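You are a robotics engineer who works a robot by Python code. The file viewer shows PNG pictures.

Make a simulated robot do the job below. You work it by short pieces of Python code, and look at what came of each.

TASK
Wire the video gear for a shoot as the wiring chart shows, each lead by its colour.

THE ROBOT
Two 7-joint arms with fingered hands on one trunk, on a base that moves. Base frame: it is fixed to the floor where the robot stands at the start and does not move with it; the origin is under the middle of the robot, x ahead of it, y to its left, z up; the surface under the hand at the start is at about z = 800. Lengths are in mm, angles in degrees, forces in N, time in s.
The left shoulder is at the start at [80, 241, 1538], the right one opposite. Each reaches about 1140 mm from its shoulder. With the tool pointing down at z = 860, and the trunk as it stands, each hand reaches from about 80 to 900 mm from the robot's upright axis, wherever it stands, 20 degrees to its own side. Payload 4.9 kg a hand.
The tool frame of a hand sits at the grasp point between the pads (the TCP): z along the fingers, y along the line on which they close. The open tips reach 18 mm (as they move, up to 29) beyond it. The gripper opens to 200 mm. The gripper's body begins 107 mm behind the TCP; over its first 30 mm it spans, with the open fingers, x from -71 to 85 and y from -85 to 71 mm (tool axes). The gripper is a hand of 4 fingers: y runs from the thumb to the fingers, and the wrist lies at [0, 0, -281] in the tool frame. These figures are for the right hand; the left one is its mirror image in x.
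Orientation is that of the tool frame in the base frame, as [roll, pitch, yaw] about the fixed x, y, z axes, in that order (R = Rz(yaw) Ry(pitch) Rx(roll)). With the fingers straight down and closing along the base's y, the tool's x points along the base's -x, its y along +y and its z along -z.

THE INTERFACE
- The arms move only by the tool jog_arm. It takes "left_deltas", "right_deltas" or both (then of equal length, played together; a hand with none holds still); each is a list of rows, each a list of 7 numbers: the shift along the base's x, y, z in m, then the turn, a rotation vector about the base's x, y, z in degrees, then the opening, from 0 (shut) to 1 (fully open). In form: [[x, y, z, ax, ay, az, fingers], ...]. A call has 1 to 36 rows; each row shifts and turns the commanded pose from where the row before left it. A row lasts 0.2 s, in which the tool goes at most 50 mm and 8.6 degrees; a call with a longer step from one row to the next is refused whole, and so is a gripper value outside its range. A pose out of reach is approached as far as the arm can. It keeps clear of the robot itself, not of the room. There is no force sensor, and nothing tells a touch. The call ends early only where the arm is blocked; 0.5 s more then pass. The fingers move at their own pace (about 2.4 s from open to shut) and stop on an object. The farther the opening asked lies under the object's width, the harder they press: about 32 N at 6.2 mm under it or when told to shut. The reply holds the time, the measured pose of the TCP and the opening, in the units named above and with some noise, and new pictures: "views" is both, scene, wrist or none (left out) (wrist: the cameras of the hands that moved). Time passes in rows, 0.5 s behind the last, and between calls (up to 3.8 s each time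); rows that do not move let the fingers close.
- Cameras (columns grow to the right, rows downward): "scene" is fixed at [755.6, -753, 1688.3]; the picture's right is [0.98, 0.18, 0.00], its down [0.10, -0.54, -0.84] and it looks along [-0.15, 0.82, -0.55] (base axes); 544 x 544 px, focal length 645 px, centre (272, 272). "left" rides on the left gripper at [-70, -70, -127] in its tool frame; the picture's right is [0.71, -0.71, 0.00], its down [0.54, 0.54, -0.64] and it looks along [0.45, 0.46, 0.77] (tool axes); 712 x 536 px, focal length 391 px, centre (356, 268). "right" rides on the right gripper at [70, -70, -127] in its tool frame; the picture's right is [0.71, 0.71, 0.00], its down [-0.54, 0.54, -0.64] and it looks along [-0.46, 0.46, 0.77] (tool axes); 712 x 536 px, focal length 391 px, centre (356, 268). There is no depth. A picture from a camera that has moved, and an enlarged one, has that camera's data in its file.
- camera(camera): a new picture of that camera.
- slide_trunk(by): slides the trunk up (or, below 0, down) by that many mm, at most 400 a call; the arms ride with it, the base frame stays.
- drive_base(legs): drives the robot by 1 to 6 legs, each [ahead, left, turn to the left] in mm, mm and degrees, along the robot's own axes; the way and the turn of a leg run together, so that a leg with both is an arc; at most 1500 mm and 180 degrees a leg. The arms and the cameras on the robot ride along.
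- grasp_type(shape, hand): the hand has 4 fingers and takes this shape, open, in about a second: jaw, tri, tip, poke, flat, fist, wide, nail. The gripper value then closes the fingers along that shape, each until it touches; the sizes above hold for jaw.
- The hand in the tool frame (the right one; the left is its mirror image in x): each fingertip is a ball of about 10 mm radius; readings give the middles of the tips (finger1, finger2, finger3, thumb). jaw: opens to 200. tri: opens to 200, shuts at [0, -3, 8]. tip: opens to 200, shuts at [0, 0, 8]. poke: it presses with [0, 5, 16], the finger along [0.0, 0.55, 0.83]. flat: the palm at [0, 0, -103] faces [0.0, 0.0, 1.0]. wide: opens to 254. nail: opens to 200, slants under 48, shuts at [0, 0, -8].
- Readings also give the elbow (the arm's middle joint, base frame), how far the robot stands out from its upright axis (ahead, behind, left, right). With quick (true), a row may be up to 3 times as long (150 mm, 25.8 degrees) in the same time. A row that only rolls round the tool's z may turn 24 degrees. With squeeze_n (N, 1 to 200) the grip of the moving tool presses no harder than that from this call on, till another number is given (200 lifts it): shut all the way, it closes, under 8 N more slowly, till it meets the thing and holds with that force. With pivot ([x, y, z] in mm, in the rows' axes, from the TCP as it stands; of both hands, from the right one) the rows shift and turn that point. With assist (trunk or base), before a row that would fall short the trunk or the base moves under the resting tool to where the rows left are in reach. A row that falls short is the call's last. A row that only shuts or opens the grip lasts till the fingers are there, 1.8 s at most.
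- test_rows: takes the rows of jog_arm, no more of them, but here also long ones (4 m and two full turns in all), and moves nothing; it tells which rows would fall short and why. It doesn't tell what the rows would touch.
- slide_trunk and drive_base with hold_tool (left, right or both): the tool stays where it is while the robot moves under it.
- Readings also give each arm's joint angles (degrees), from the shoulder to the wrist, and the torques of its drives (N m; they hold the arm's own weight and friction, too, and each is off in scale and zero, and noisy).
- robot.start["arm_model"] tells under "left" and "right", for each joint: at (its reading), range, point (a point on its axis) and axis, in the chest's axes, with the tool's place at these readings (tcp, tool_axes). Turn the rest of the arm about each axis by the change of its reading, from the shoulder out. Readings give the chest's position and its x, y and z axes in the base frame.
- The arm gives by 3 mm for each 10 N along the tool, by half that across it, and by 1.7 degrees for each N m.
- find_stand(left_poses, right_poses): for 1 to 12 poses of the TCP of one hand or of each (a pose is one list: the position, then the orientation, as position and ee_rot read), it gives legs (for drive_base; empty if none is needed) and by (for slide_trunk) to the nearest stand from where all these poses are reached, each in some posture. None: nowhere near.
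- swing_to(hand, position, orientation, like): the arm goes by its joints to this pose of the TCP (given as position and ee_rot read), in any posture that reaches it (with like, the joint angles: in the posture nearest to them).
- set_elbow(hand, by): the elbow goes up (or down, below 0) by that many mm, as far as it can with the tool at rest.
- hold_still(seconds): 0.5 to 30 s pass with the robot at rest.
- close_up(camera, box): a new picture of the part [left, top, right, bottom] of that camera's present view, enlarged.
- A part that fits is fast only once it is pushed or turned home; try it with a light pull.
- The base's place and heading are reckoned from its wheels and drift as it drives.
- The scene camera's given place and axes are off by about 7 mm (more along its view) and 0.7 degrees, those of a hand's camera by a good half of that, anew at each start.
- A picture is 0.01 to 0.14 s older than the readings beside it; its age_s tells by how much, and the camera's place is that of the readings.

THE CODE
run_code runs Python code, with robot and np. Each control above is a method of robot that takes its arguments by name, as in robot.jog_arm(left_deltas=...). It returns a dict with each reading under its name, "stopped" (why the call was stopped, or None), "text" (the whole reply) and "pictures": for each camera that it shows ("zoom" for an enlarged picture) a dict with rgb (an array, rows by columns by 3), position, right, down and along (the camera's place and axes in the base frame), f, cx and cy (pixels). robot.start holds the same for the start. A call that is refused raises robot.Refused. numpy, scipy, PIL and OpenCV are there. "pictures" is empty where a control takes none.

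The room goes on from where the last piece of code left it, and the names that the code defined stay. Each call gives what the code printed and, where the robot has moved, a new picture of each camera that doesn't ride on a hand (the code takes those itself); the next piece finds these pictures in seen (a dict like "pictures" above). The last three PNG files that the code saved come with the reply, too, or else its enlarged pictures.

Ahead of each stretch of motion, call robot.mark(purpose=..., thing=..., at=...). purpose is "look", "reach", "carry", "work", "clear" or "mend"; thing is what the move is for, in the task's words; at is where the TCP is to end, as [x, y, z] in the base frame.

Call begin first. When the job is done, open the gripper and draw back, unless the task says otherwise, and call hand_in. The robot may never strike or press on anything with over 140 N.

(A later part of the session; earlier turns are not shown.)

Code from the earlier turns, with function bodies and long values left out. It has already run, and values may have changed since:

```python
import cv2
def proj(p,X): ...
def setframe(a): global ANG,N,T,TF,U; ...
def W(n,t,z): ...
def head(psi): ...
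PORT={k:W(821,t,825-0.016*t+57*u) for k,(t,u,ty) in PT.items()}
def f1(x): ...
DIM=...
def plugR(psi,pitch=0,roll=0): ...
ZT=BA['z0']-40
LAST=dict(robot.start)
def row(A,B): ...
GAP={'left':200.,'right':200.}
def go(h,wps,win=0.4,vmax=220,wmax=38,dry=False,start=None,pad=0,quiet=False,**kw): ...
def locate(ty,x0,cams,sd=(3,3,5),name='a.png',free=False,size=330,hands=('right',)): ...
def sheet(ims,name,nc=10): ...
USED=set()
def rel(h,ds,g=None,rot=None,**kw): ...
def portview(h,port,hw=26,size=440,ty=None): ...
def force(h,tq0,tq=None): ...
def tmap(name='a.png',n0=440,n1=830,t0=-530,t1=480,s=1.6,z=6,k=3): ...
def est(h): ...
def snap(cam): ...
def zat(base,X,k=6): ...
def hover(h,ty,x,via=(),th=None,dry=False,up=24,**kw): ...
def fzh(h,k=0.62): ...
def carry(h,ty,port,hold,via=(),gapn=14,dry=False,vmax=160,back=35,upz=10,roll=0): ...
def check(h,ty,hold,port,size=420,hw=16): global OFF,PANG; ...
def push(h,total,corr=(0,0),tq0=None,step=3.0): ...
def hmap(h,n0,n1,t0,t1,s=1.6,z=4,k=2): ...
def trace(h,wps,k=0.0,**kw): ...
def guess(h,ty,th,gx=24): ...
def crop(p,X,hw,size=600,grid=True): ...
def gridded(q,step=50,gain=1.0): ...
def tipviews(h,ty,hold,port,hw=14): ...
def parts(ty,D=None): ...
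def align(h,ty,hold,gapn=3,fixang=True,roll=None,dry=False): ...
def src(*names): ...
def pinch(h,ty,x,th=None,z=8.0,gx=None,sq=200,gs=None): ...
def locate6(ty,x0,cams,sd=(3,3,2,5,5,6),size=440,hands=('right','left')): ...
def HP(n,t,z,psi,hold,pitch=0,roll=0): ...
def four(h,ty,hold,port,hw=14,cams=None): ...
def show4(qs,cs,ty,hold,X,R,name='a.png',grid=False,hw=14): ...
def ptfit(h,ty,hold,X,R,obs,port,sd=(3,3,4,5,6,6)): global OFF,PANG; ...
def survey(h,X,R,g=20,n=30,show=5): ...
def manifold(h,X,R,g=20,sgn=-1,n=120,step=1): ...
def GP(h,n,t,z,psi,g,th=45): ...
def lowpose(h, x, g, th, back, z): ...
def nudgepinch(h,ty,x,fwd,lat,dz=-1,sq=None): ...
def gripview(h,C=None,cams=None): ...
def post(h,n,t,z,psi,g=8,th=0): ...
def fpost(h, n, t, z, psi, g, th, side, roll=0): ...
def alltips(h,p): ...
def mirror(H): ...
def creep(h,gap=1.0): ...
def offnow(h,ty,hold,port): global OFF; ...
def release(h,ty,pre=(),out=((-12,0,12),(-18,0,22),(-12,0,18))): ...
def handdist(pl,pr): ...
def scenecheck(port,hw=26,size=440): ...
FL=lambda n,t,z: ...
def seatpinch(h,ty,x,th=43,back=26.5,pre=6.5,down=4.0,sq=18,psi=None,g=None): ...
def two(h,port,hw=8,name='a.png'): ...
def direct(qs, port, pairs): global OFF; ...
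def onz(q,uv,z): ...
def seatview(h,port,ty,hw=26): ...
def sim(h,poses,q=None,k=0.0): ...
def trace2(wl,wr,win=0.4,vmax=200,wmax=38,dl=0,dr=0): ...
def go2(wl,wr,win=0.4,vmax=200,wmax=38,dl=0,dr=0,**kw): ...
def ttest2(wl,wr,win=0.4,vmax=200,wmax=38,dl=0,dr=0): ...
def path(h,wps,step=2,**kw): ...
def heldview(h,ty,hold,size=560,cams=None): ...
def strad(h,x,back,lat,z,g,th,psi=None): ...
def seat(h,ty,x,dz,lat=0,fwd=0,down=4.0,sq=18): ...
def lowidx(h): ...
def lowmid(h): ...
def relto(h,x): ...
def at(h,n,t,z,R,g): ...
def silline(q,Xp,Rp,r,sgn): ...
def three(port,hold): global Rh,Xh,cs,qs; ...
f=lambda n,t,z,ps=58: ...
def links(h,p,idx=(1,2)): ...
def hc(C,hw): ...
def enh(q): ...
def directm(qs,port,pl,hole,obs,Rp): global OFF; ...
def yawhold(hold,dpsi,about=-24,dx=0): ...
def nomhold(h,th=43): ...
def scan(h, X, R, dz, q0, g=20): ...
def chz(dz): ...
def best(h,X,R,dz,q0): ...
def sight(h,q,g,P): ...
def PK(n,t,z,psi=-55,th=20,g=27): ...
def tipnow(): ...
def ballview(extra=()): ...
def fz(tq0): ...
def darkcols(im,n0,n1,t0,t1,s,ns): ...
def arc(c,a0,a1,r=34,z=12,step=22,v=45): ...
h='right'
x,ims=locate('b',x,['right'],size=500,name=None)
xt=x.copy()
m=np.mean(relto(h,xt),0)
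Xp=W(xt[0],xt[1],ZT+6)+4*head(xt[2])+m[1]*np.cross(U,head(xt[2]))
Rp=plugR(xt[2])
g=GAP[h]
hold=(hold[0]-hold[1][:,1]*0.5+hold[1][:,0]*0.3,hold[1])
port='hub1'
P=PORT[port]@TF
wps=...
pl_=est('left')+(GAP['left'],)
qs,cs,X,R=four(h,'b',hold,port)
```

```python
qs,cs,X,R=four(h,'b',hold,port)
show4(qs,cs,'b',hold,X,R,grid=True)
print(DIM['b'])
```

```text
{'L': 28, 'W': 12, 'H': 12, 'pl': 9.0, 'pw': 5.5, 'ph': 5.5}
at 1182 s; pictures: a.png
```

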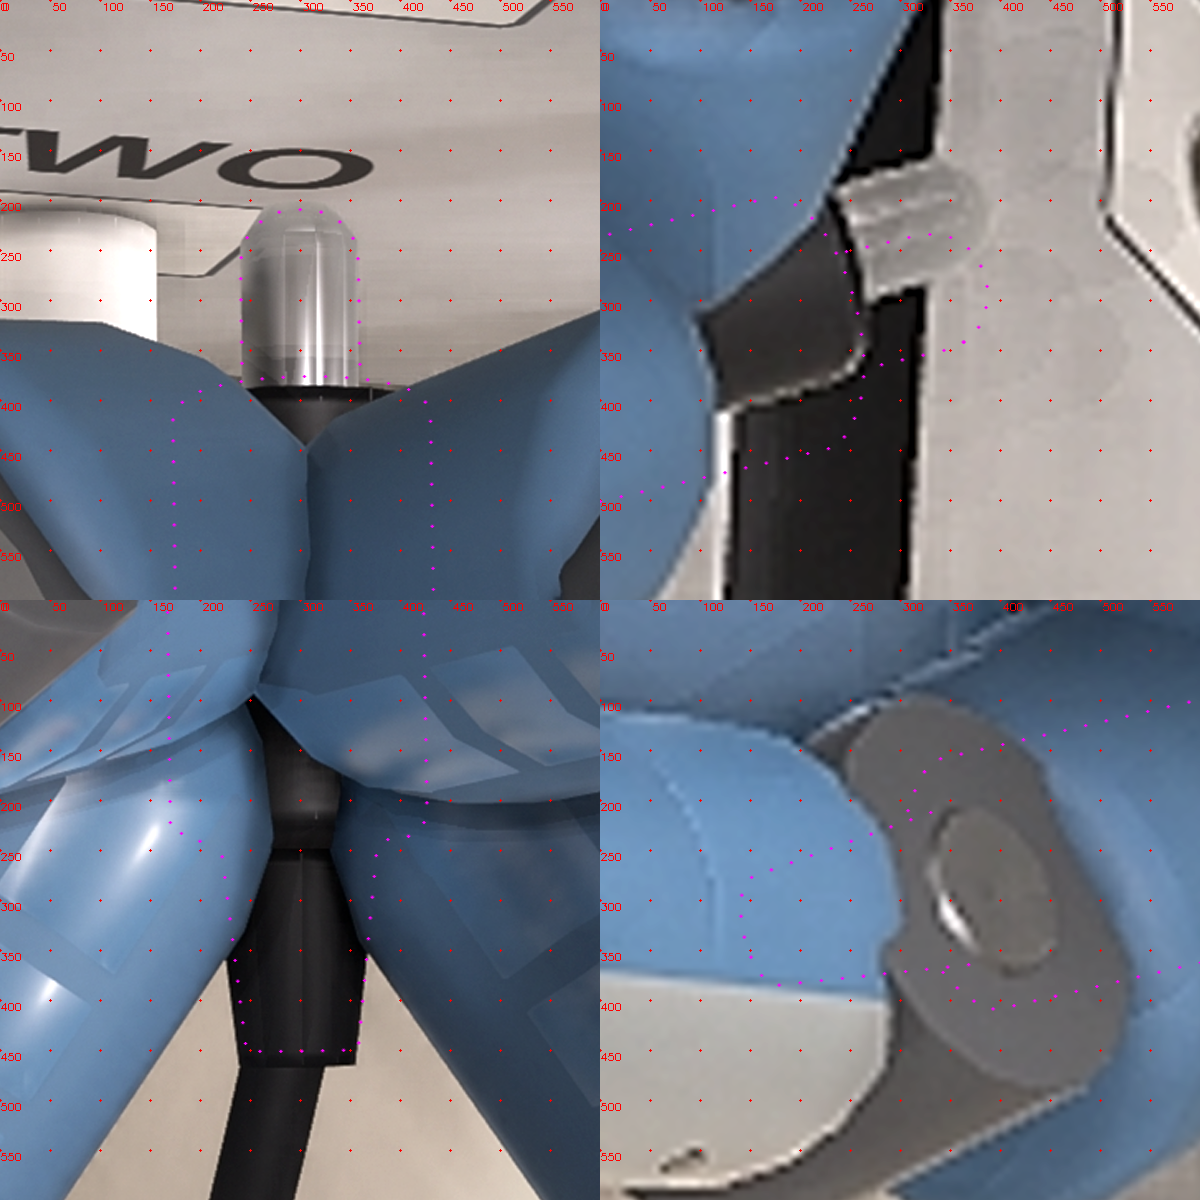

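```python
ax=[[0,0,0],[9,0,0]]
obs=[(qs[0],(6.25,0,0),(302,262),3),(qs[0],ax,(301,370),3),(qs[1],ax,(252,243+20),5),(qs[1],(6.25,0,0),(333,218+20),6),(qs[2],(-37.6,0,0),(297,464),4)]
hold2=ptfit(h,'b',hold,X,R,obs,port,sd=(2,2,1.5,4,4,6))
print(align(h,'b',hold2,3,roll=-16,dry=True))
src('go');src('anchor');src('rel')
```

```text
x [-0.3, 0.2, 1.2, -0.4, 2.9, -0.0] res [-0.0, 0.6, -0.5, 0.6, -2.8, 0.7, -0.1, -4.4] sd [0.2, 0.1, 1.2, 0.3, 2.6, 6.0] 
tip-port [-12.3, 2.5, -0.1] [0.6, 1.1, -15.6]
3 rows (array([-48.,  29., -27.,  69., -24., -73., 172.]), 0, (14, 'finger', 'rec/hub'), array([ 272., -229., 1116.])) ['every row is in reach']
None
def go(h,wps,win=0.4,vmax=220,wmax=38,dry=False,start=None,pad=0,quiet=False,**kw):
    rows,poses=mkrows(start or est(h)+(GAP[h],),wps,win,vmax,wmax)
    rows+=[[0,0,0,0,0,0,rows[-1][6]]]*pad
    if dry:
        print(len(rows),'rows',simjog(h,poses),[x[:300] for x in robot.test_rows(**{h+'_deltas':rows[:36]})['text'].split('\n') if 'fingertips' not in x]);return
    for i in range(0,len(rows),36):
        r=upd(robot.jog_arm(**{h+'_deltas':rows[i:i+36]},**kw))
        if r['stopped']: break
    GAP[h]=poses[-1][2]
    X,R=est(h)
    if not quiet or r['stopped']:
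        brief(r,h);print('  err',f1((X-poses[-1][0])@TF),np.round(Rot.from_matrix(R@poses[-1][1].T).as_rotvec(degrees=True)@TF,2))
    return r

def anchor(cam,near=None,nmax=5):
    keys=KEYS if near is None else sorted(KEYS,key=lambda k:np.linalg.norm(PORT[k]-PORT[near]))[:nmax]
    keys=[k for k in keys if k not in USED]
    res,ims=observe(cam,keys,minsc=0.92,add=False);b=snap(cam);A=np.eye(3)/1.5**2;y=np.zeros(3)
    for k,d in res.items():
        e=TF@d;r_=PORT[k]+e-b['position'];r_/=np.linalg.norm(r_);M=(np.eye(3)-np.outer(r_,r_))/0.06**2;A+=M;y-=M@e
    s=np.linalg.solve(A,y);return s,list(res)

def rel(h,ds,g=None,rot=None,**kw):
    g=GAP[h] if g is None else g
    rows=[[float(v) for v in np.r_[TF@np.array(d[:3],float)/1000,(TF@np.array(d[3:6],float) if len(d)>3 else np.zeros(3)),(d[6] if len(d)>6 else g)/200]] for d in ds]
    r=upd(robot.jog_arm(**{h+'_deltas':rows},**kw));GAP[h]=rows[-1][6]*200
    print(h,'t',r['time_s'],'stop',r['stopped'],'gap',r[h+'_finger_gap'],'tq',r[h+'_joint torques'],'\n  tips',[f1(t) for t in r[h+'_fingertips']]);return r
at 1185 s; pictures: scene
```

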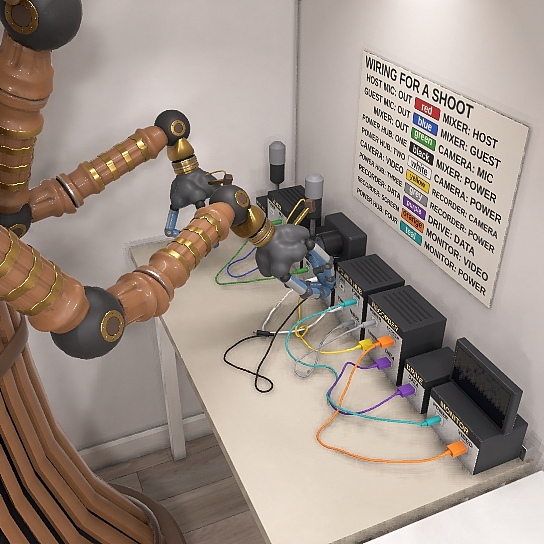

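```python
hold=hold2
robot.mark(purpose='carry',thing='black lead plug to POWER HUB: ONE',at=[float(v) for v in est(h)[0]+N*9])
r=align(h,'b',hold,3,roll=-16)
print(r['stopped'],LAST[h+'_joint angles'])
offnow(h,'b',hold,port)
q2=two(h,port,8)
```

```text
None [-47.8, 29.1, -27.2, 69.8, -23.9, -73.7, 172.5]
  off [-3.5 -1.7  1.2] [-0.4, -0.3, -16.1] 0 q [-47.8, 29.1, -27.2, 69.8, -23.9, -73.7, 172.5]
at 1192 s; pictures: scene, a.png
```

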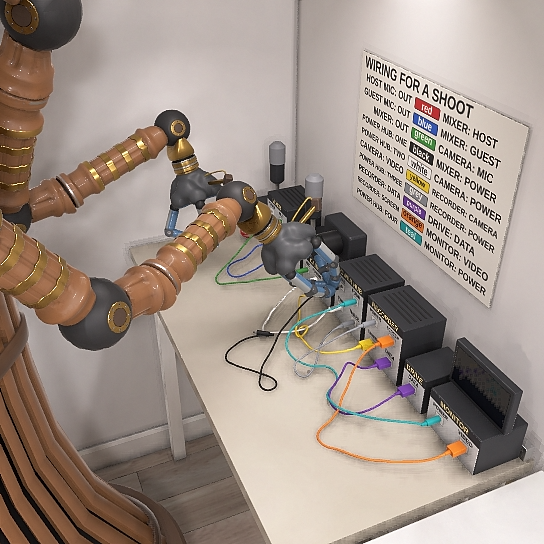

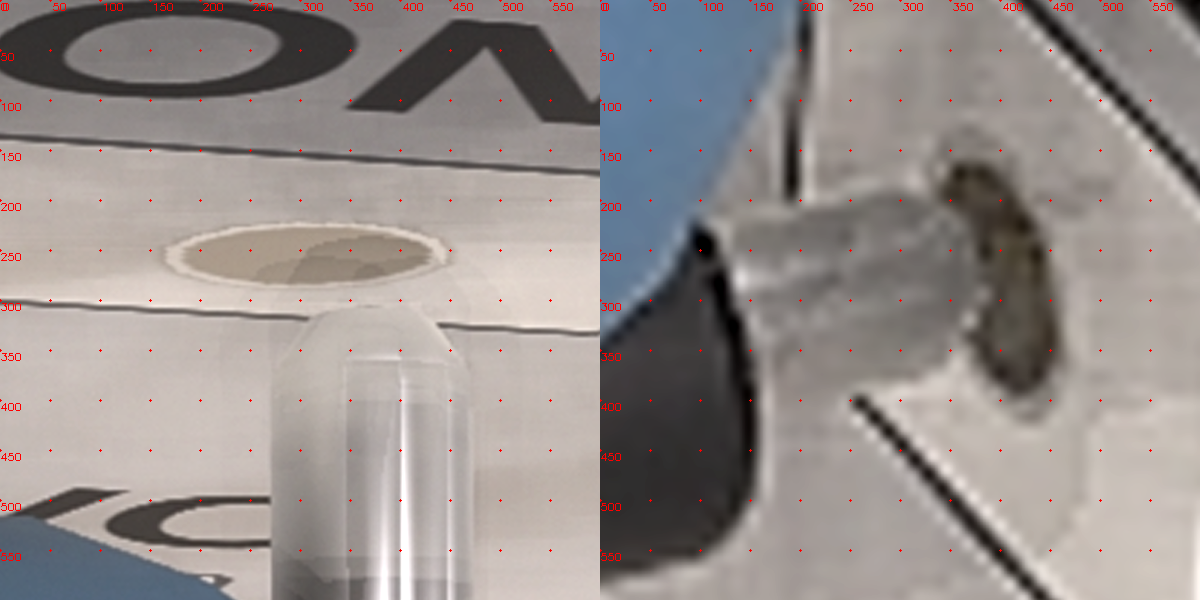

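```python
def Jn(q): 
    p0=proj(q,PORT[port]);return np.array([proj(q,PORT[port]+TF[:,i])-p0 for i in range(3)]).T
for q in q2: print(np.round(Jn(q),1))
a0=np.array([371,397])+2.75*Jn(q2[0])[:,0];a1=np.array([293,283])+2.75*Jn(q2[1])[:,0]
print(a0,a1)
o=direct(q2,port,[((308,255),a0),((395,277),a1)])
```

```text
[[ -0.4 -35.8  11.3]
 [-37.5  -2.1  -8.9]]
[[ 33.  -18.    2.1]
 [ -8.5 -19.4 -31. ]]
[369.8 293.9] [383.9 259.7]
tip-hole [-1.2 -1.2  1.6] res [1.6, -4.1, -4.2, 1.5] sd/3px [0.1 0.1 0.1]
at 1192 s; pictures: none, as the robot has not moved
```

```python
TQ0=list(LAST[h+'_joint torques'])
robot.mark(purpose='work',thing='push black lead plug into POWER HUB: ONE',at=[float(v) for v in est(h)[0]+N*14])
r=rel(h,[[0.2,1.4,-1.5],[2.5,0,0],[3,0,0],[3,0,0],[2.5,0,0],[2.5,0,0]])
print(force(h,TQ0))
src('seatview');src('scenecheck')
seatview(h,'b',hold,port)
```

```text
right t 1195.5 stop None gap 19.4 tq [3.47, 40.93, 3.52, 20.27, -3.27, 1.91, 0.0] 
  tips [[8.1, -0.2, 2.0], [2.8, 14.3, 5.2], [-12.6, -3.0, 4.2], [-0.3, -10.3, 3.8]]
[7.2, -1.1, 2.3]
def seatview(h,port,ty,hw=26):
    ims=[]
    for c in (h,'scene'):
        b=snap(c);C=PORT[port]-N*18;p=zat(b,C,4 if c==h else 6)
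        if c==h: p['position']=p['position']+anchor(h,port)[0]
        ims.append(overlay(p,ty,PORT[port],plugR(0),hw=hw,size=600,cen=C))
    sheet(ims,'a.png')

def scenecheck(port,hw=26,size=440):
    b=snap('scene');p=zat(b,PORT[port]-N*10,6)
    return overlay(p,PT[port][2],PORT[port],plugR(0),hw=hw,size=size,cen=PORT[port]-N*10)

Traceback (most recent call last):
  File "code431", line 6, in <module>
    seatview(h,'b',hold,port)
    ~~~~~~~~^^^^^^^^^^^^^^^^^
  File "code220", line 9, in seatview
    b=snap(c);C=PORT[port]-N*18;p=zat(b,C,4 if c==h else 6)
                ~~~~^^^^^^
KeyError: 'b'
at 1196 s; pictures: scene
```

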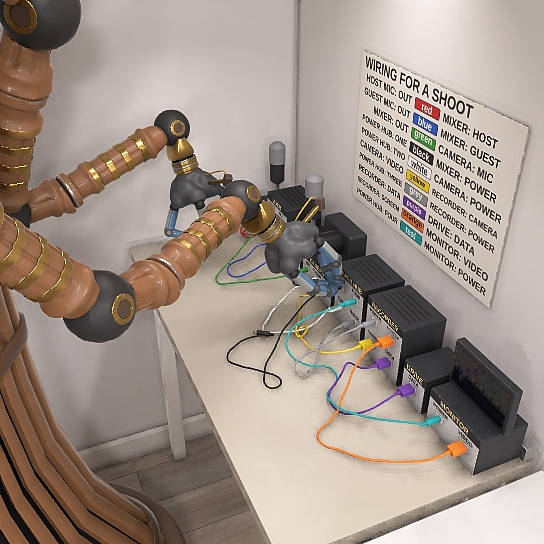

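```python
seatview(h,port,'b',hw=20)
```

```text
at 1201 s; pictures: a.png
```

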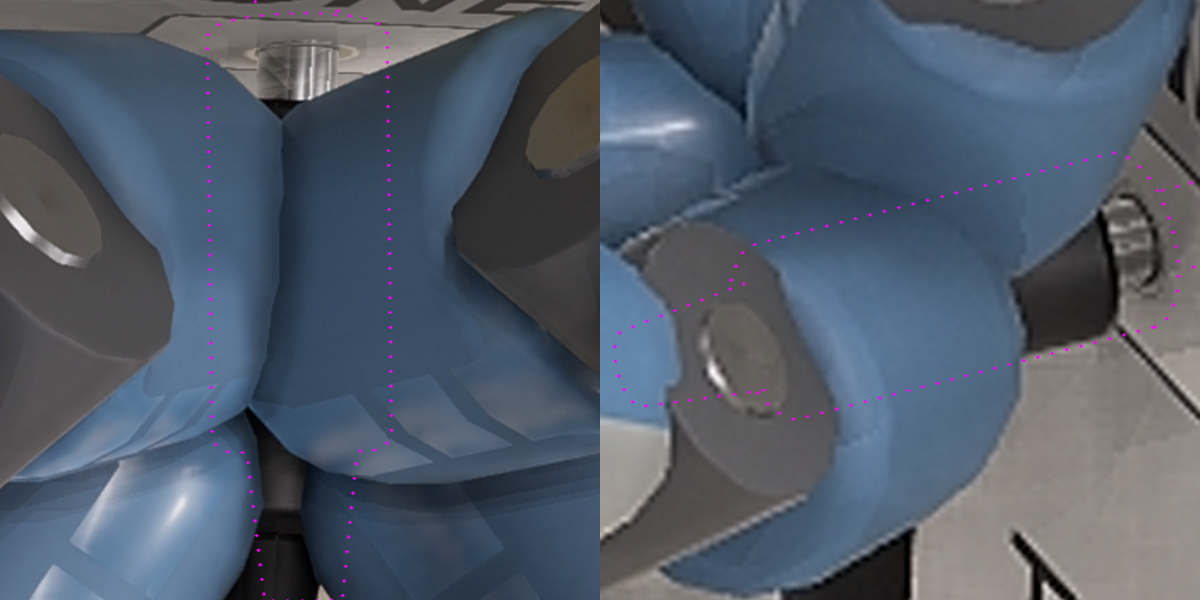

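```python
push(h,4.5)
seatview(h,port,'b',hw=20)
```

```text
right t 1203.3 stop None gap 19.3 tq [3.53, 40.37, 3.16, 20.68, -3.3, 2.04, 0.03] 
  tips [[8.1, -0.2, 2.0], [2.8, 14.3, 5.2], [-13.1, -3.3, 4.6], [-0.3, -10.3, 3.8]]
  force [7.5, -0.8, 2.3]
at 1206 s; pictures: scene, a.png
```

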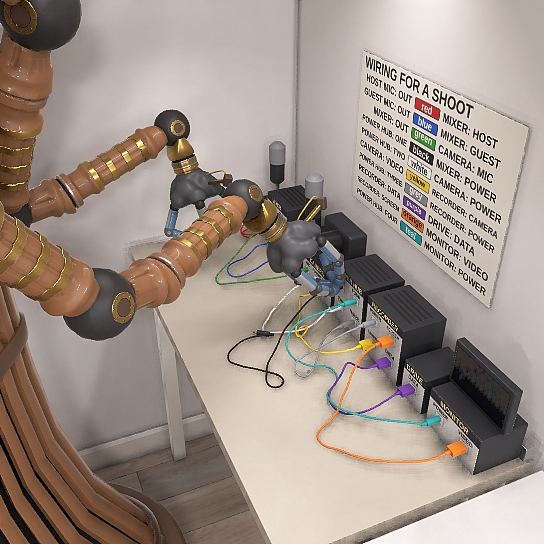

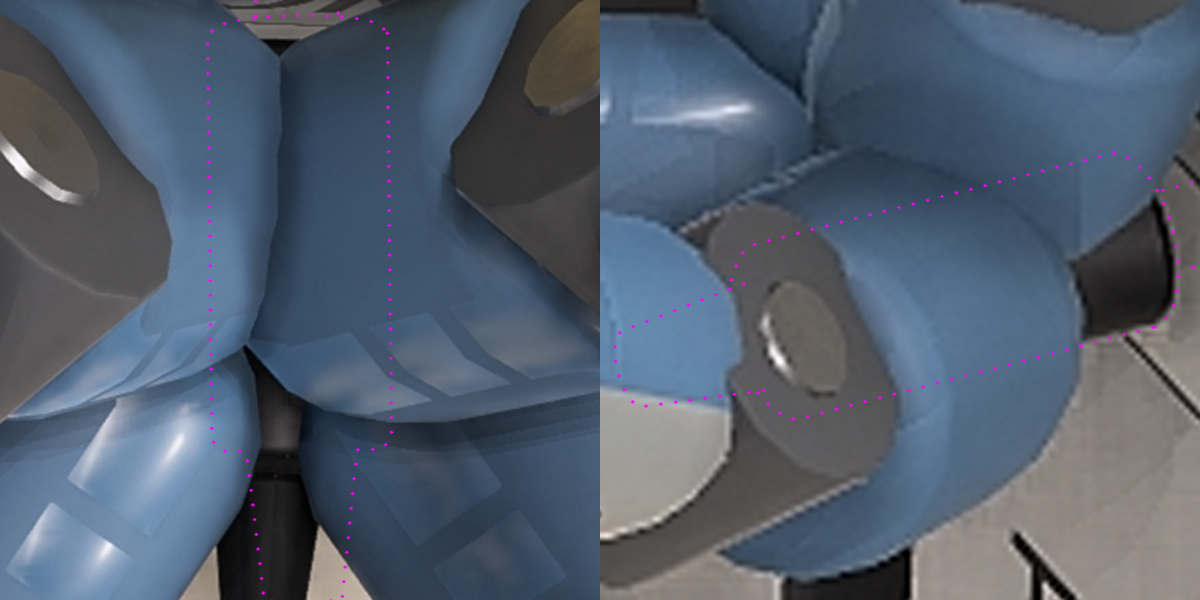

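```python
push(h,2.0)
seatview(h,port,'b',hw=20)
```

```text
right t 1208.6 stop None gap 19.3 tq [3.95, 42.33, 3.78, 20.26, -3.49, 2.42, 0.0] 
  tips [[8.1, -0.2, 2.0], [2.4, 14.2, 5.0], [-12.7, -2.7, 4.8], [-0.3, -10.3, 3.8]]
  force [9.9, -0.8, 1.8]
at 1211 s; pictures: scene, a.png
```

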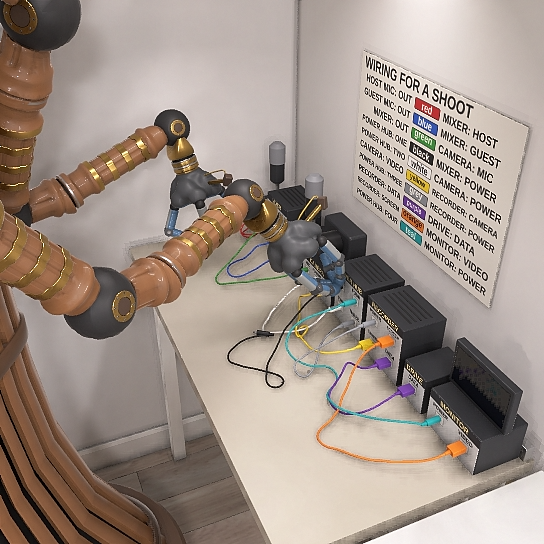

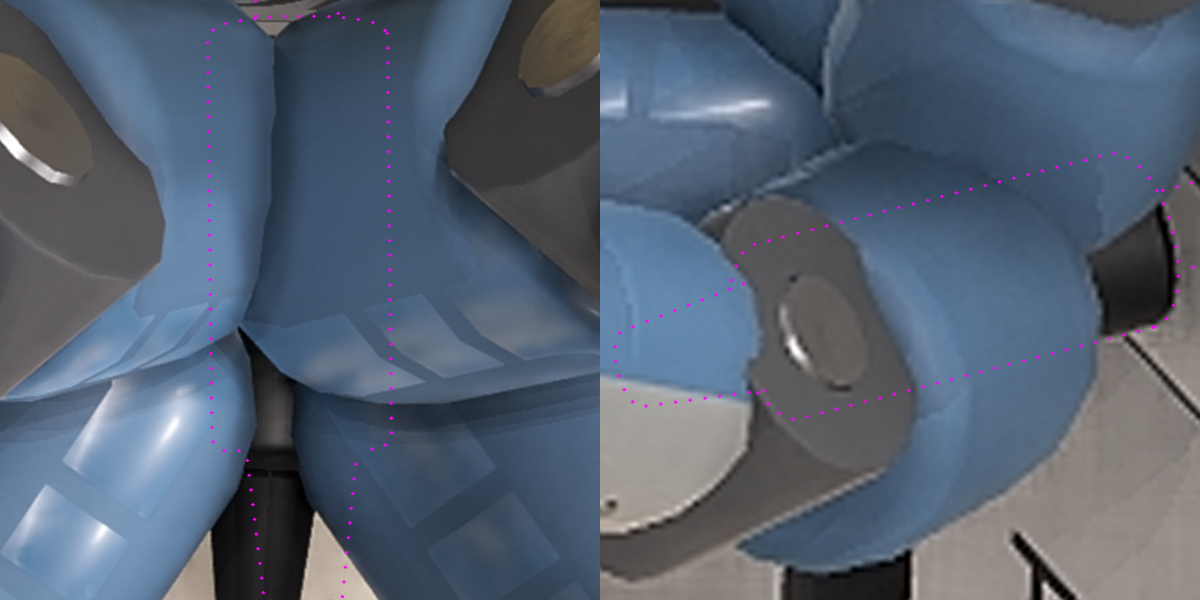

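```python
robot.mark(purpose='clear',thing='black lead plug in POWER HUB: ONE',at=[float(v) for v in est(h)[0]-N*44+np.array([0,0,55])])
r=rel(h,[[-3.5,0,0,0,0,0,6],[-3,0,.5,0,0,0,29],[-2,.3,1,0,0,0,29],[-2,.6,2,0,0,0,29],[-4,2,8,0,0,0,29],[-12,3,20,0,0,0,29],[-18,0,24,0,0,0,29]])
USED.add('hub1')
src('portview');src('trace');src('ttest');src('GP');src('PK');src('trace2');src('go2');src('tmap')
print(LAST['right_joint angles'],f1(est('right')[0]@TF))
```

```text
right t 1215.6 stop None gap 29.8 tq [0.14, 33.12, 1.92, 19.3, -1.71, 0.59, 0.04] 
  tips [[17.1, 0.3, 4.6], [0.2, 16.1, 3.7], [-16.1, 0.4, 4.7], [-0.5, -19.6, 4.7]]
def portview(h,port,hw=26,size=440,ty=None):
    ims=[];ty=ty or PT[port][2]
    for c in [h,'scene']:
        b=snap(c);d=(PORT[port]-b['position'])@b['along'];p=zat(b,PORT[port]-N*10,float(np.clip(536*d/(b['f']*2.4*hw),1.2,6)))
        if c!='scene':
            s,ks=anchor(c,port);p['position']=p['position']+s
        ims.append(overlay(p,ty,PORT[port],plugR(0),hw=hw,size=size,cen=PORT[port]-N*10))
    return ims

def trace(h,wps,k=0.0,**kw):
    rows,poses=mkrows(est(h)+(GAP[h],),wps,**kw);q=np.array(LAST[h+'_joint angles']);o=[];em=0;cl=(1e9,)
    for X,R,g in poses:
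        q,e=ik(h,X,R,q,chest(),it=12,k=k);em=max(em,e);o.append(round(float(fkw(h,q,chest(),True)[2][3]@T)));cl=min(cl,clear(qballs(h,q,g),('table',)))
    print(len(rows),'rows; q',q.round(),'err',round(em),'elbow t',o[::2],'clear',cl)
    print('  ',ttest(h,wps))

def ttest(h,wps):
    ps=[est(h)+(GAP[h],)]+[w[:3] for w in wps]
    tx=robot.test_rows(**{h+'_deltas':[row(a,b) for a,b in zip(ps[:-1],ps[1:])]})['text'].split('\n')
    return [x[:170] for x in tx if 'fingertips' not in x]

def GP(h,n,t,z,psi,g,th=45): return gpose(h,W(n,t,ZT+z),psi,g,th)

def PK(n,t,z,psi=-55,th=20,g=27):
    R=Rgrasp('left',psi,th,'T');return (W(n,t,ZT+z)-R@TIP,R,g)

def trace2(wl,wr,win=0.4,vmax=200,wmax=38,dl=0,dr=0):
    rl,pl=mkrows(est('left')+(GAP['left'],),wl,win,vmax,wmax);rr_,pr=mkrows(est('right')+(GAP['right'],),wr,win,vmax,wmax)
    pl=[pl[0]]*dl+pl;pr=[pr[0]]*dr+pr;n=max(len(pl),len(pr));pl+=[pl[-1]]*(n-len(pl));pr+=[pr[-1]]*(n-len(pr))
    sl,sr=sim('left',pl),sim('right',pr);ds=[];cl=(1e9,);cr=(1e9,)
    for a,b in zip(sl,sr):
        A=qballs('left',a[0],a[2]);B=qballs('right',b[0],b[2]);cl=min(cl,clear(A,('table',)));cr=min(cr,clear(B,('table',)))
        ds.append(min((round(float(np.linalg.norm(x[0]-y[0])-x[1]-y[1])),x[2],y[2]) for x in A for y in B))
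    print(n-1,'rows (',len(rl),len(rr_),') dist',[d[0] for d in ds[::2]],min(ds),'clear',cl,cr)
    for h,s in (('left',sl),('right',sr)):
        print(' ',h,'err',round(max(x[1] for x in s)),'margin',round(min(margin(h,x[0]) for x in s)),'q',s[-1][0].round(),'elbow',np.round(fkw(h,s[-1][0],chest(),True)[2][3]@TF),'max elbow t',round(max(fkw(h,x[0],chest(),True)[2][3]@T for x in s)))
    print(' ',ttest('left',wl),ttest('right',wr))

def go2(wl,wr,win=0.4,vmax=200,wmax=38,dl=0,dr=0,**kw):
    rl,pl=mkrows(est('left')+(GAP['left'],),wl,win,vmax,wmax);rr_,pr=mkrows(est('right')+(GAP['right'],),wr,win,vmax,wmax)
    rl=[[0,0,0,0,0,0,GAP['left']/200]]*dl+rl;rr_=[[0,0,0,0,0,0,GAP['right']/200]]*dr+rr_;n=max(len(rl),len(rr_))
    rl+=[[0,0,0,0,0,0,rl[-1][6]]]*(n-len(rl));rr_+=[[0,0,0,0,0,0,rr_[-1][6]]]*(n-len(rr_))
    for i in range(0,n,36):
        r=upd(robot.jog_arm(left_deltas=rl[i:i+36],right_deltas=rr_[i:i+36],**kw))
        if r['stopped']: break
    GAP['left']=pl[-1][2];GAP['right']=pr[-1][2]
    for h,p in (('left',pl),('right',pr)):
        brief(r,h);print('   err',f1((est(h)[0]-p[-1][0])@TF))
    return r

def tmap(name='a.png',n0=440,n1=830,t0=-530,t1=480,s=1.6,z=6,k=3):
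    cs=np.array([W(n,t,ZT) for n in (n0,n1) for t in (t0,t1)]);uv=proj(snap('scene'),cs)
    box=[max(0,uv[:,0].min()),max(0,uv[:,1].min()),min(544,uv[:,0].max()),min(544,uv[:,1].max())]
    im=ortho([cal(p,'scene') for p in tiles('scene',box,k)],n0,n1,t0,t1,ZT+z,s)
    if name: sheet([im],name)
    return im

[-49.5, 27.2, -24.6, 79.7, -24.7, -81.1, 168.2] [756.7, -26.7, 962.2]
at 1216 s; pictures: scene
```

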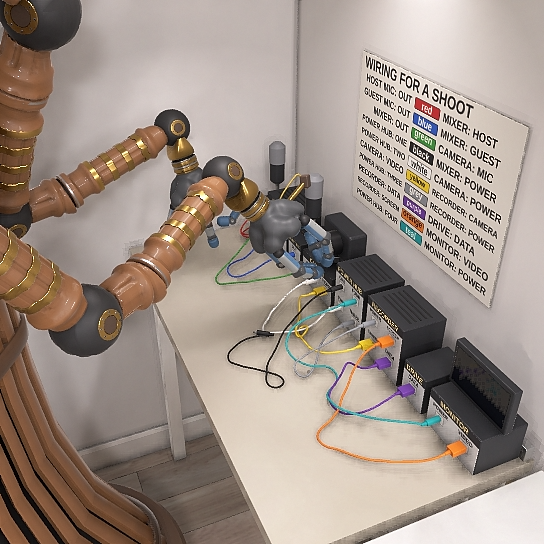

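```python
sheet(portview('right','hub1'),'b.png')
im=tmap('a.png',440,830,-280,420,s=1.7,z=5)
```

```text
at 1216 s; pictures: b.png, a.png
```

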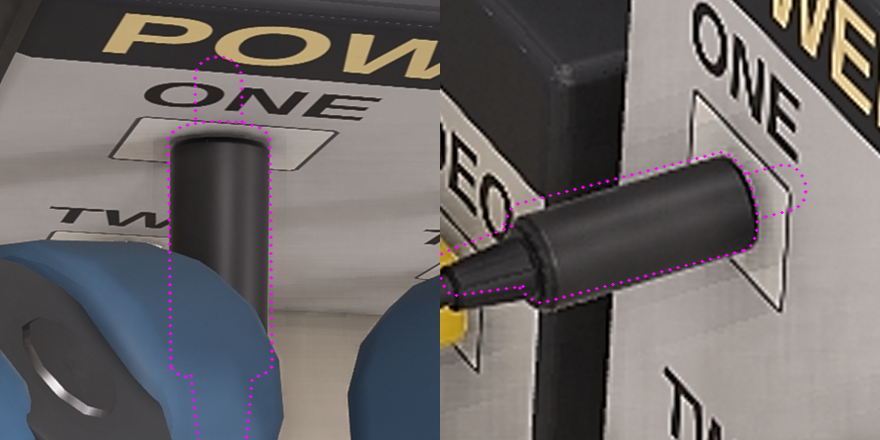

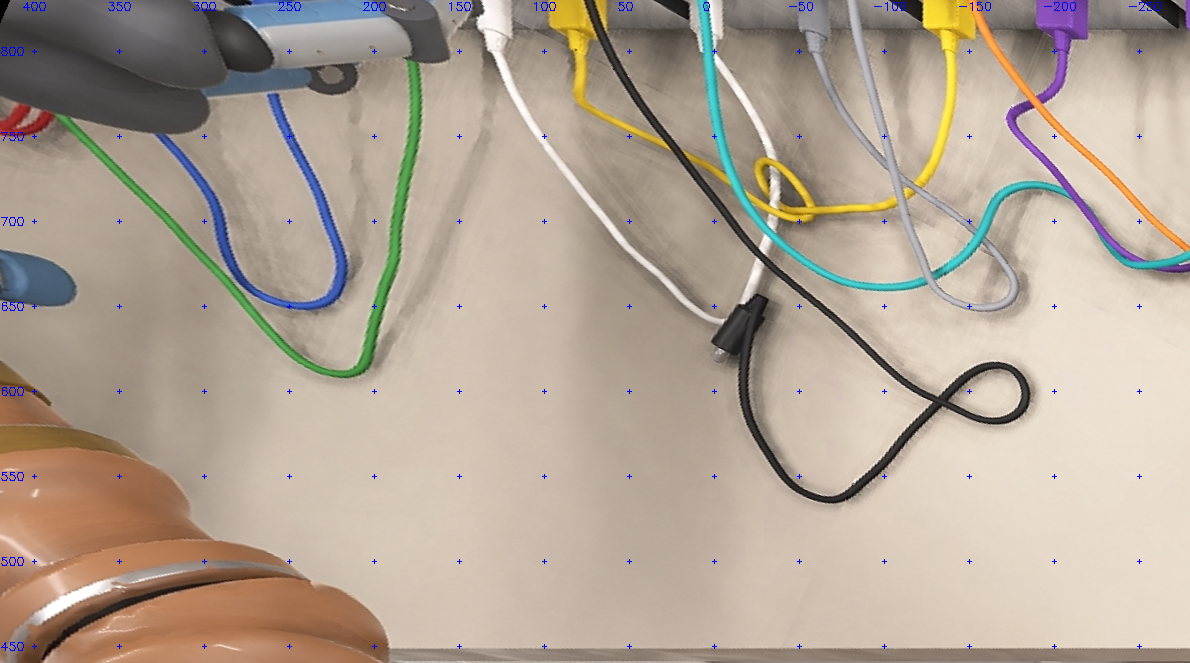

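```python
C=W(635,-18,ZT+6);ims=[]
for c in ('scene','left','right'):
    b=snap(c);uv=proj(b,C);print(c,uv,(C-b['position'])@b['along'])
    if 0<uv[0]<b['rgb'].shape[1] and 0<uv[1]<b['rgb'].shape[0]:
        p=zat(b,C,6);ims.append(gridded(crop(p,C,38),gain=1.5))
sheet(ims,'a.png',nc=2)
print(LAST['left_joint angles'],LAST['right_joint angles'])
```

```text
scene [263.3 334.2] 1415.591985120485
left [ 658.9 -295.9] 180.3211342454491
right [300.2 409.9] 313.1294913249476
[-0.5, -27.1, 58.2, 124.7, 42.7, -99.6, 71.5] [-49.5, 27.2, -24.6, 79.7, -24.7, -81.1, 168.2]
at 1216 s; pictures: a.png
```

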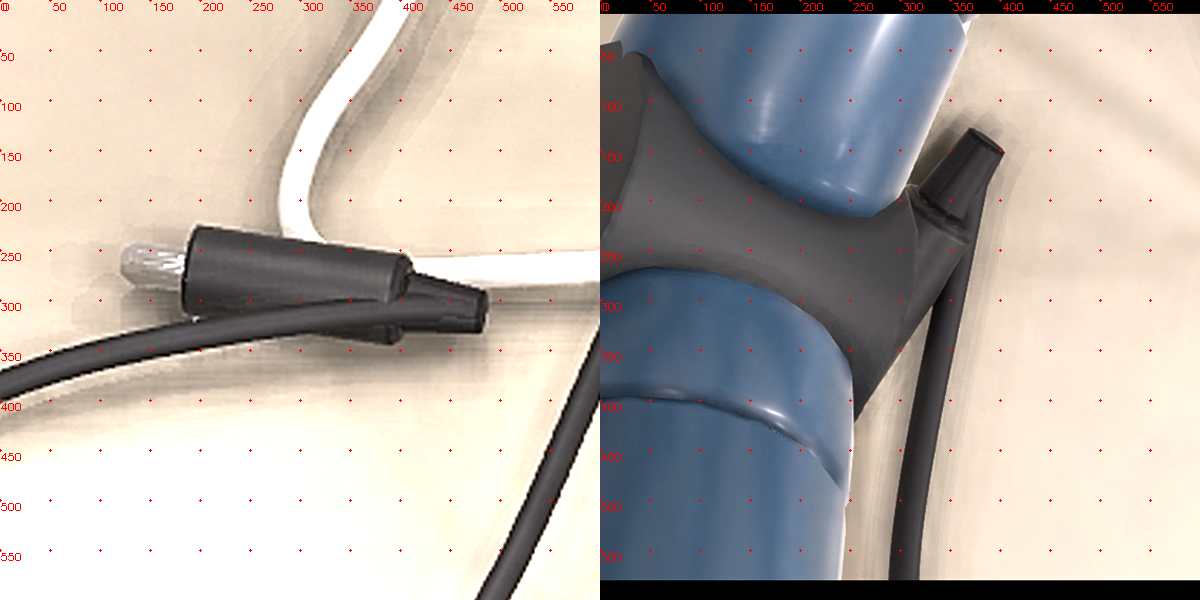

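```python
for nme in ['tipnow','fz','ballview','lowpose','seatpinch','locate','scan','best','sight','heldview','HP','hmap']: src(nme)
R_=PK(600,0,12)[1];print('finger dir',np.round((R_@np.array([0,.55,.83]))@TF,2),'tool z',np.round(R_[:,2]@TF,2))
```

```text
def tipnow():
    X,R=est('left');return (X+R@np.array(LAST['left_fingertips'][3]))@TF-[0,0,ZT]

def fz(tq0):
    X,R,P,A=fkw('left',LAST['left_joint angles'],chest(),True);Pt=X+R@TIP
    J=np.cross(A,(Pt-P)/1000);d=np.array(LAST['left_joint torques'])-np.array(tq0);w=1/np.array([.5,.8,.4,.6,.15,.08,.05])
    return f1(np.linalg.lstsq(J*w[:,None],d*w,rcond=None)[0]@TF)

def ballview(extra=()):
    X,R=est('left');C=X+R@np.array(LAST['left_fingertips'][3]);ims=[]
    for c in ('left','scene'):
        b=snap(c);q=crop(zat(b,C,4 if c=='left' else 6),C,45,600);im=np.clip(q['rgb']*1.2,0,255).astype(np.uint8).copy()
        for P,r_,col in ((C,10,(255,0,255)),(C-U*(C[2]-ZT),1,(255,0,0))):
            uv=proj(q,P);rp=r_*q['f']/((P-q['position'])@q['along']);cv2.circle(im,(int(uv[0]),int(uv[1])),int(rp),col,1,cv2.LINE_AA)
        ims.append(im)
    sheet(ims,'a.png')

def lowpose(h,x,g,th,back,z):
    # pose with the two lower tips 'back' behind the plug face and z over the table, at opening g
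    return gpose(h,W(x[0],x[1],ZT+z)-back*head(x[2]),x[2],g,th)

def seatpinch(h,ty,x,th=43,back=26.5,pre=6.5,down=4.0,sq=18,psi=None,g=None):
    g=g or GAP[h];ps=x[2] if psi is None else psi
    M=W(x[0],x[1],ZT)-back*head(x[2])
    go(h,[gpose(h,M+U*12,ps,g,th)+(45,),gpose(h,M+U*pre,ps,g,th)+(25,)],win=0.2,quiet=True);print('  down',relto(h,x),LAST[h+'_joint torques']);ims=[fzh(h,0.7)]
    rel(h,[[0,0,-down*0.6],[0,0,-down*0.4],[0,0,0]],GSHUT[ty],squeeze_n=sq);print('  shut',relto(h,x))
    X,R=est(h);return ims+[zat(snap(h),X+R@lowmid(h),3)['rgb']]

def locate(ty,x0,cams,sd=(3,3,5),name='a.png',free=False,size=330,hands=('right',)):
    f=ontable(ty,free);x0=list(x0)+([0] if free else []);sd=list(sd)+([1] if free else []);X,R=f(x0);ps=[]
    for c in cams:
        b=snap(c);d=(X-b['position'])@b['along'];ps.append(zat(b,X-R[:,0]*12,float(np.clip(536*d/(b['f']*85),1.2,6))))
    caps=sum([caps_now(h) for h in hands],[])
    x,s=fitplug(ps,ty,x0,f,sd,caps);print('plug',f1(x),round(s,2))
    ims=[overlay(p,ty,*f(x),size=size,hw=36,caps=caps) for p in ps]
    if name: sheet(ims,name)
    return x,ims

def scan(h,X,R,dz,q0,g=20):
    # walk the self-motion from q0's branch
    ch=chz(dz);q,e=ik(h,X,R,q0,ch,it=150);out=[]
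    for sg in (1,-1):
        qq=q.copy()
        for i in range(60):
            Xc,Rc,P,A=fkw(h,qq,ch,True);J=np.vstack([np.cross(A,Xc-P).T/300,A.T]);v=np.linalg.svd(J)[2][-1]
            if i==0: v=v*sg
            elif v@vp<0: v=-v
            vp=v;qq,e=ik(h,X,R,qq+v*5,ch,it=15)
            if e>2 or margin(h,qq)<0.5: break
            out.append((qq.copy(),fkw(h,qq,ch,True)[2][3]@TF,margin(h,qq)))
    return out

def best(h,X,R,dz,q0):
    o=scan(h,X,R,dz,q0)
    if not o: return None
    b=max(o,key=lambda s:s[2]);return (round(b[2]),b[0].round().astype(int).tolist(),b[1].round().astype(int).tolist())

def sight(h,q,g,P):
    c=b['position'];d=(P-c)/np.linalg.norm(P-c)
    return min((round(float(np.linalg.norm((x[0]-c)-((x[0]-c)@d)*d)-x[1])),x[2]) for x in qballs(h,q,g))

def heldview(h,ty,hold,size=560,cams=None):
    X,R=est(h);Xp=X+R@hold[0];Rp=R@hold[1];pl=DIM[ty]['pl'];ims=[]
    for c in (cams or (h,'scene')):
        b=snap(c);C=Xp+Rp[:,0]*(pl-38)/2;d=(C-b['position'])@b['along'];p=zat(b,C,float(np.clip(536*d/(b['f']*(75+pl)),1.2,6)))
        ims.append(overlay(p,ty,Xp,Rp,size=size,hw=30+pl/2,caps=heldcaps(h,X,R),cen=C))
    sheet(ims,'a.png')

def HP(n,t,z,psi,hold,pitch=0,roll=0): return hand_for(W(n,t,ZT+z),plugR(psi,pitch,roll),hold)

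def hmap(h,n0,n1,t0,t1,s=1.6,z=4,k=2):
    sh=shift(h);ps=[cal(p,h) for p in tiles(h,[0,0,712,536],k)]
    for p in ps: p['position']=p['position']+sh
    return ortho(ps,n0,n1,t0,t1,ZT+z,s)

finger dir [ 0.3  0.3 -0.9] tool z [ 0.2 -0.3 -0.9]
at 1216 s; pictures: none, as the robot has not moved
```

```python
from scipy.interpolate import splprep,splev
def px2(u,v): return (830-v/1.7,420-u/1.7)
pts=[px2(*p) for p in [(760,297),(748,335),(743,385),(755,430),(790,480),(835,499),(880,465),(935,405),(970,372),(1000,366),(1024,390),(1015,415),(990,420),(940,402),(890,367),(840,320)]]
pts+=[(675,-40),(720,-37),(777,-35)]
pts=np.array(pts)
tck,u=splprep(pts.T,s=4);S=np.array(splev(np.linspace(0,1,2000),tck)).T;sl=np.r_[0,np.cumsum(np.linalg.norm(np.diff(S,axis=0),axis=1))]
print('len',sl[-1])
nodes=np.array([np.interp(np.arange(0,sl[-1],10),sl,S[:,i]) for i in range(2)]).T
def ftl(k,pathw,Lp=26):
    P=nodes.copy();pl=P[0]+Lp*np.array([np.cos(np.radians(143)),np.sin(np.radians(143))]);pw=np.vstack([P[k],pathw])
    for a,b_ in zip(pw[:-1],pw[1:]):
        m=int(np.linalg.norm(b_-a)/0.5)+1
        for s in np.linspace(0,1,m+1)[1:]:
            P[k]=a+(b_-a)*s
            for i in range(k-1,-1,-1): d=P[i]-P[i+1];P[i]=P[i+1]+d/np.linalg.norm(d)*10
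            for i in range(k+1,len(P)): d=P[i]-P[i-1];P[i]=P[i-1]+d/np.linalg.norm(d)*10
            d=pl-P[0];pl=P[0]+d/np.linalg.norm(d)*Lp
    d=(pl-P[0])/Lp;return P,P[0]+d*37.6,np.degrees(np.arctan2(d[1],d[0]))
ims=[]
for k,pw in [(6,[(545,-12),(515,10),(495,50)]),(6,[(545,-12),(515,15),(495,70),(490,110)]),(5,[(560,-15),(530,0),(500,45),(490,80)]),(6,[(535,-17),(505,-5),(485,25)])]:
    P,F,ps=ftl(k,np.array(pw,float));print(nodes[k].round(),'boot',P[0].round(),'face',F.round(),round(ps),'end',P[-1].round())
    im2=np.ascontiguousarray(im[:,200:1100].copy());f=lambda p:(int((420-p[1])*1.7-200),int((830-p[0])*1.7))
    for a,b_ in zip(P[:-1],P[1:]): cv2.line(im2,f(a),f(b_),(255,0,0),2)
    cv2.line(im2,f(P[0]),f(F),(255,0,255),14);ims.append(cv2.resize(im2,None,fx=0.65,fy=0.65))
sheet(ims,'a.png',nc=2)
```

```text
len 586.0707762760444
[597. -18.] boot [531.   3.] face [566. -10.] -19 end [763. -39.]
[597. -18.] boot [503.  52.] face [523.  20.] -58 end [762. -39.]
[607. -17.] boot [509.  34.] face [535.   7.] -45 end [762. -39.]
[597. -18.] boot [531. -12.] face [568. -15.] -5 end [765. -38.]
at 1216 s; pictures: a.png
```

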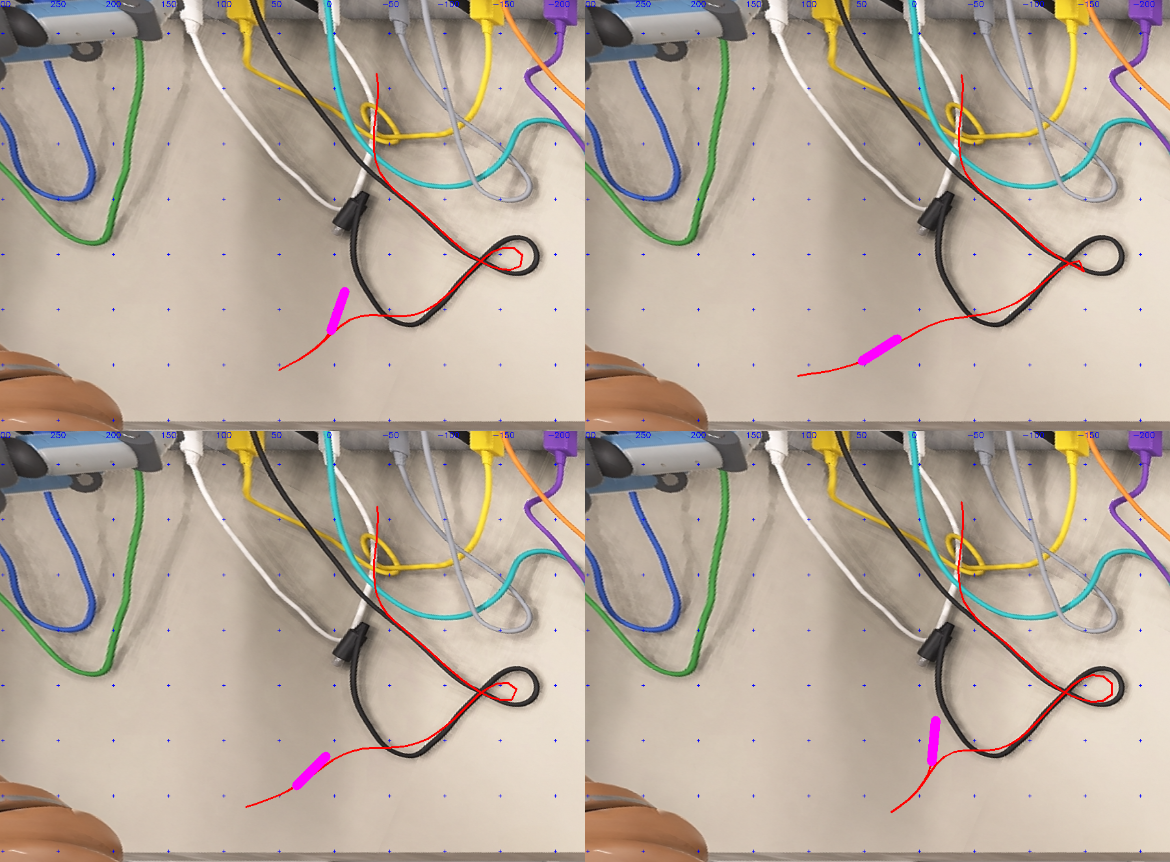

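```python
q0=np.array(LAST['left_joint angles'])
for n,t in [(590,-10),(560,-10),(560,30)]:
    for ps in (-45,-30,-15,0,15):
        X_,R_,g_=lowpose('left',(n,t,ps),29,43,26,6)
        print(n,t,ps,best('left',X_,R_,0,q0))
wr=[GP('right',660,-120,175,0,29,43),GP('right',620,-400,150,8,29,43),GP('right',700,-560,115,12,29,43)]
wl=[PK(600,60,90),PK(597,-17,45),PK(597,-18,24)+(60,)]
trace2(wl,wr,dl=4)
```

```text
590 -10 -45 (24, [26, -41, 9, 123, 42, -55, 76], [38, 136, 1125])
590 -10 -30 (21, [35, -45, 0, 125, 30, -45, 89], [10, 88, 1145])
590 -10 -15 (20, [10, -46, -1, 125, -12, -37, 151], [27, 210, 1151])
590 -10 0 (18, [37, -48, -15, 124, -23, -35, 151], [-7, 62, 1161])
590 -10 15 (13, [59, -53, -26, 121, -38, -31, 158], [5, -67, 1189])
560 -10 -45 (22, [54, -44, 0, 124, 43, -67, 57], [37, -5, 1137])
560 -10 -30 (17, [36, -49, 0, 126, 32, -43, 85], [-13, 79, 1166])
560 -10 -15 (16, [10, -50, -3, 126, -16, -34, 154], [8, 218, 1170])
560 -10 0 (15, [34, -51, -15, 125, -27, -33, 157], [-26, 81, 1179])
560 -10 15 (9, [58, -57, -24, 122, -39, -28, 159], [-15, -70, 1212])
560 30 -45 (24, [47, -42, 8, 123, 48, -67, 58], [34, 38, 1130])
560 30 -30 (18, [61, -48, 0, 125, 42, -59, 61], [27, -45, 1158])
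560 30 -15 (14, [25, -52, 0, 126, 8, -32, 123], [-25, 143, 1181])
560 30 0 (14, [28, -52, -8, 126, -22, -33, 157], [-27, 118, 1180])
560 30 15 (11, [52, -55, -19, 124, -33, -30, 160], [-22, -27, 1198])
17 rows ( 11 17 ) dist [138, 169, 247, 288, 289, 292, 305, 364, 378] (138, 'camera', 'palm') clear (113, 'wrist', 'lwall') (37, 'finger', 'rec/hub')
  left err 0 margin 13 q [ -1. -30.  17. 126.  19. -81. 101.] elbow [ 152.  210. 1080.] max elbow t 225
  right err 0 margin 4 q [ -8.  16.   7.  90.  28. -74.  90.] elbow [ 173. -380. 1069.] max elbow t -227
  ['left hand would fall short: row 2, 3 (row 2: the arm would meet the other arm; short by 42.0 mm and 0.0 degrees; the last pose is in reach with the trunk moved by 50.0 mm'] ['every row is in reach']
at 1216 s; pictures: scene
```

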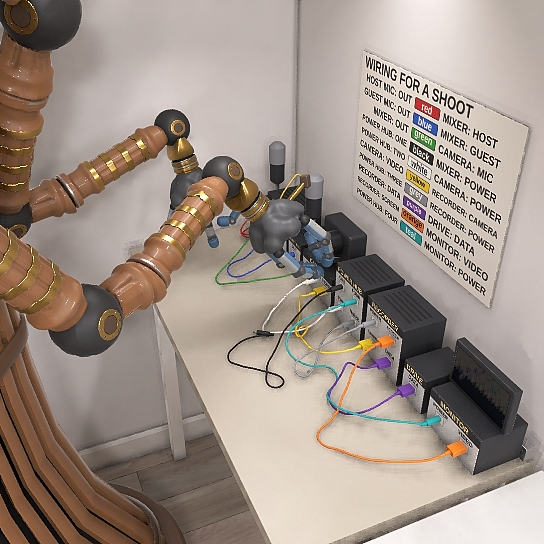

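```python
robot.mark(purpose='reach',thing='black lead near its loose plug, with the left fingertip',at=[float(v) for v in wl[-1][0]])
r=go2(wl,wr,dl=4)
print(f1(tipnow()))
ballview()
```

```text
left t 1220.1 stop None gap 0.0 q [ -0. -31.  16. 128.  20. -81. 101.] elb [ 143.  212. 1085.] tq [-0.68, -1.26, -0.11, 14.89, 0.6, 0.89, 0.09]
   err [-2.5, 3.0, 2.9]
right t 1220.1 stop None gap 29.3 q [ -9.  14.   7.  92.  28. -74.  91.] elb [ 167. -380. 1063.] tq [0.37, 26.05, -0.35, 19.94, 1.44, 0.89, 0.01]
   err [-3.5, 2.1, 1.8]
[593.9, -13.9, 27.1]
at 1220 s; pictures: scene, a.png
```

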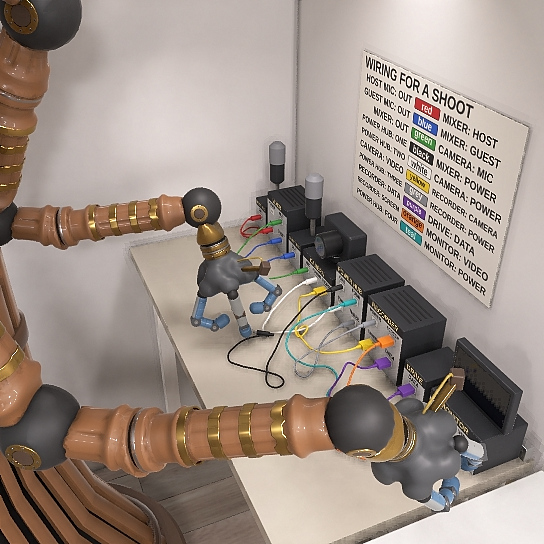

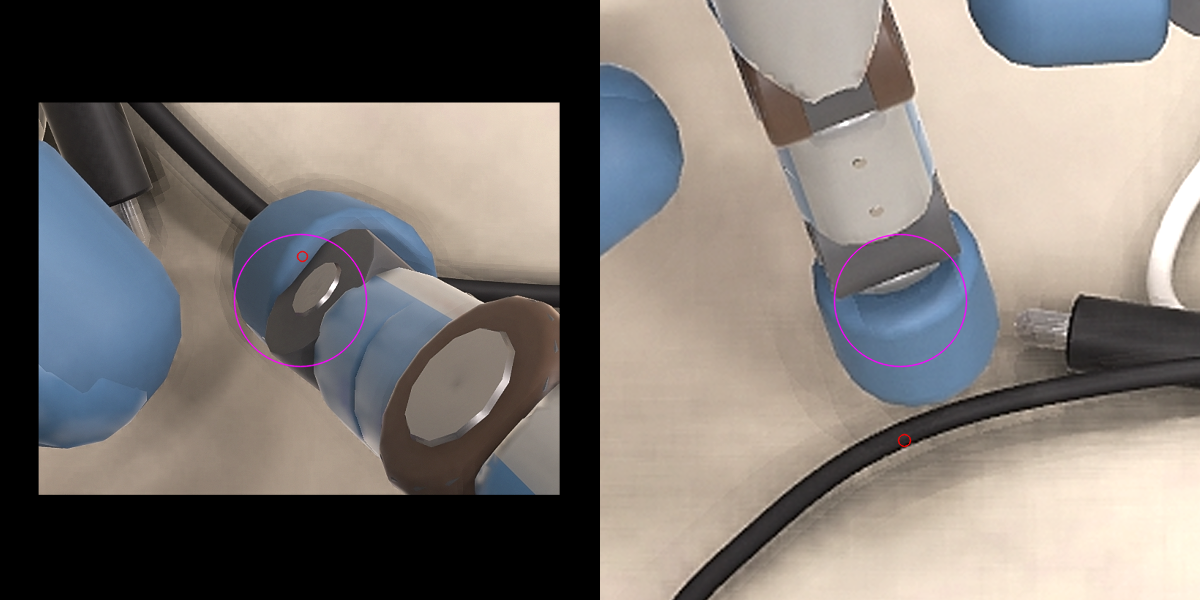

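```python
for n,t,ps in [(590,-10,0),(590,-10,-15),(565,-10,-15),(565,-10,-30),(565,30,-15),(565,30,-30),(550,30,-45),(590,60,0),(590,60,-15),(600,100,0),(600,100,15)]:
    wp=[lowpose('left',(n,t,ps),27,43,26,60),lowpose('left',(n,t,ps),27,43,26,6)]
    ps_=[est('left')+(27,)]+wp
    tx=robot.test_rows(left_deltas=[row(a,b_) for a,b_ in zip(ps_[:-1],ps_[1:])])['text'].split('\n')
    print(n,t,ps,[x[:330] for x in tx if 'fingertips' not in x])
```

```text
590 -10 0 ["left hand would fall short: row 1, 2 (row 1: the arm would meet the robot's body; short by 4.0 mm and 6.0 degrees; another posture of the arm reaches the last pose; with assist the robot looks for a place from which the rows are in reach)"]
590 -10 -15 ['every row is in reach']
565 -10 -15 ['every row is in reach']
565 -10 -30 ['every row is in reach']
565 30 -15 ['every row is in reach']
565 30 -30 ['every row is in reach']
550 30 -45 ['every row is in reach']
590 60 0 ['every row is in reach']
590 60 -15 ['every row is in reach']
600 100 0 ['every row is in reach']
600 100 15 ["left hand would fall short: row 1, 2 (row 1: the arm would meet the robot's body; short by 15.0 mm and 10.0 degrees; another posture of the arm reaches the last pose; with assist the robot looks for a place from which the rows are in reach)"]
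at 1220 s; pictures: scene
```

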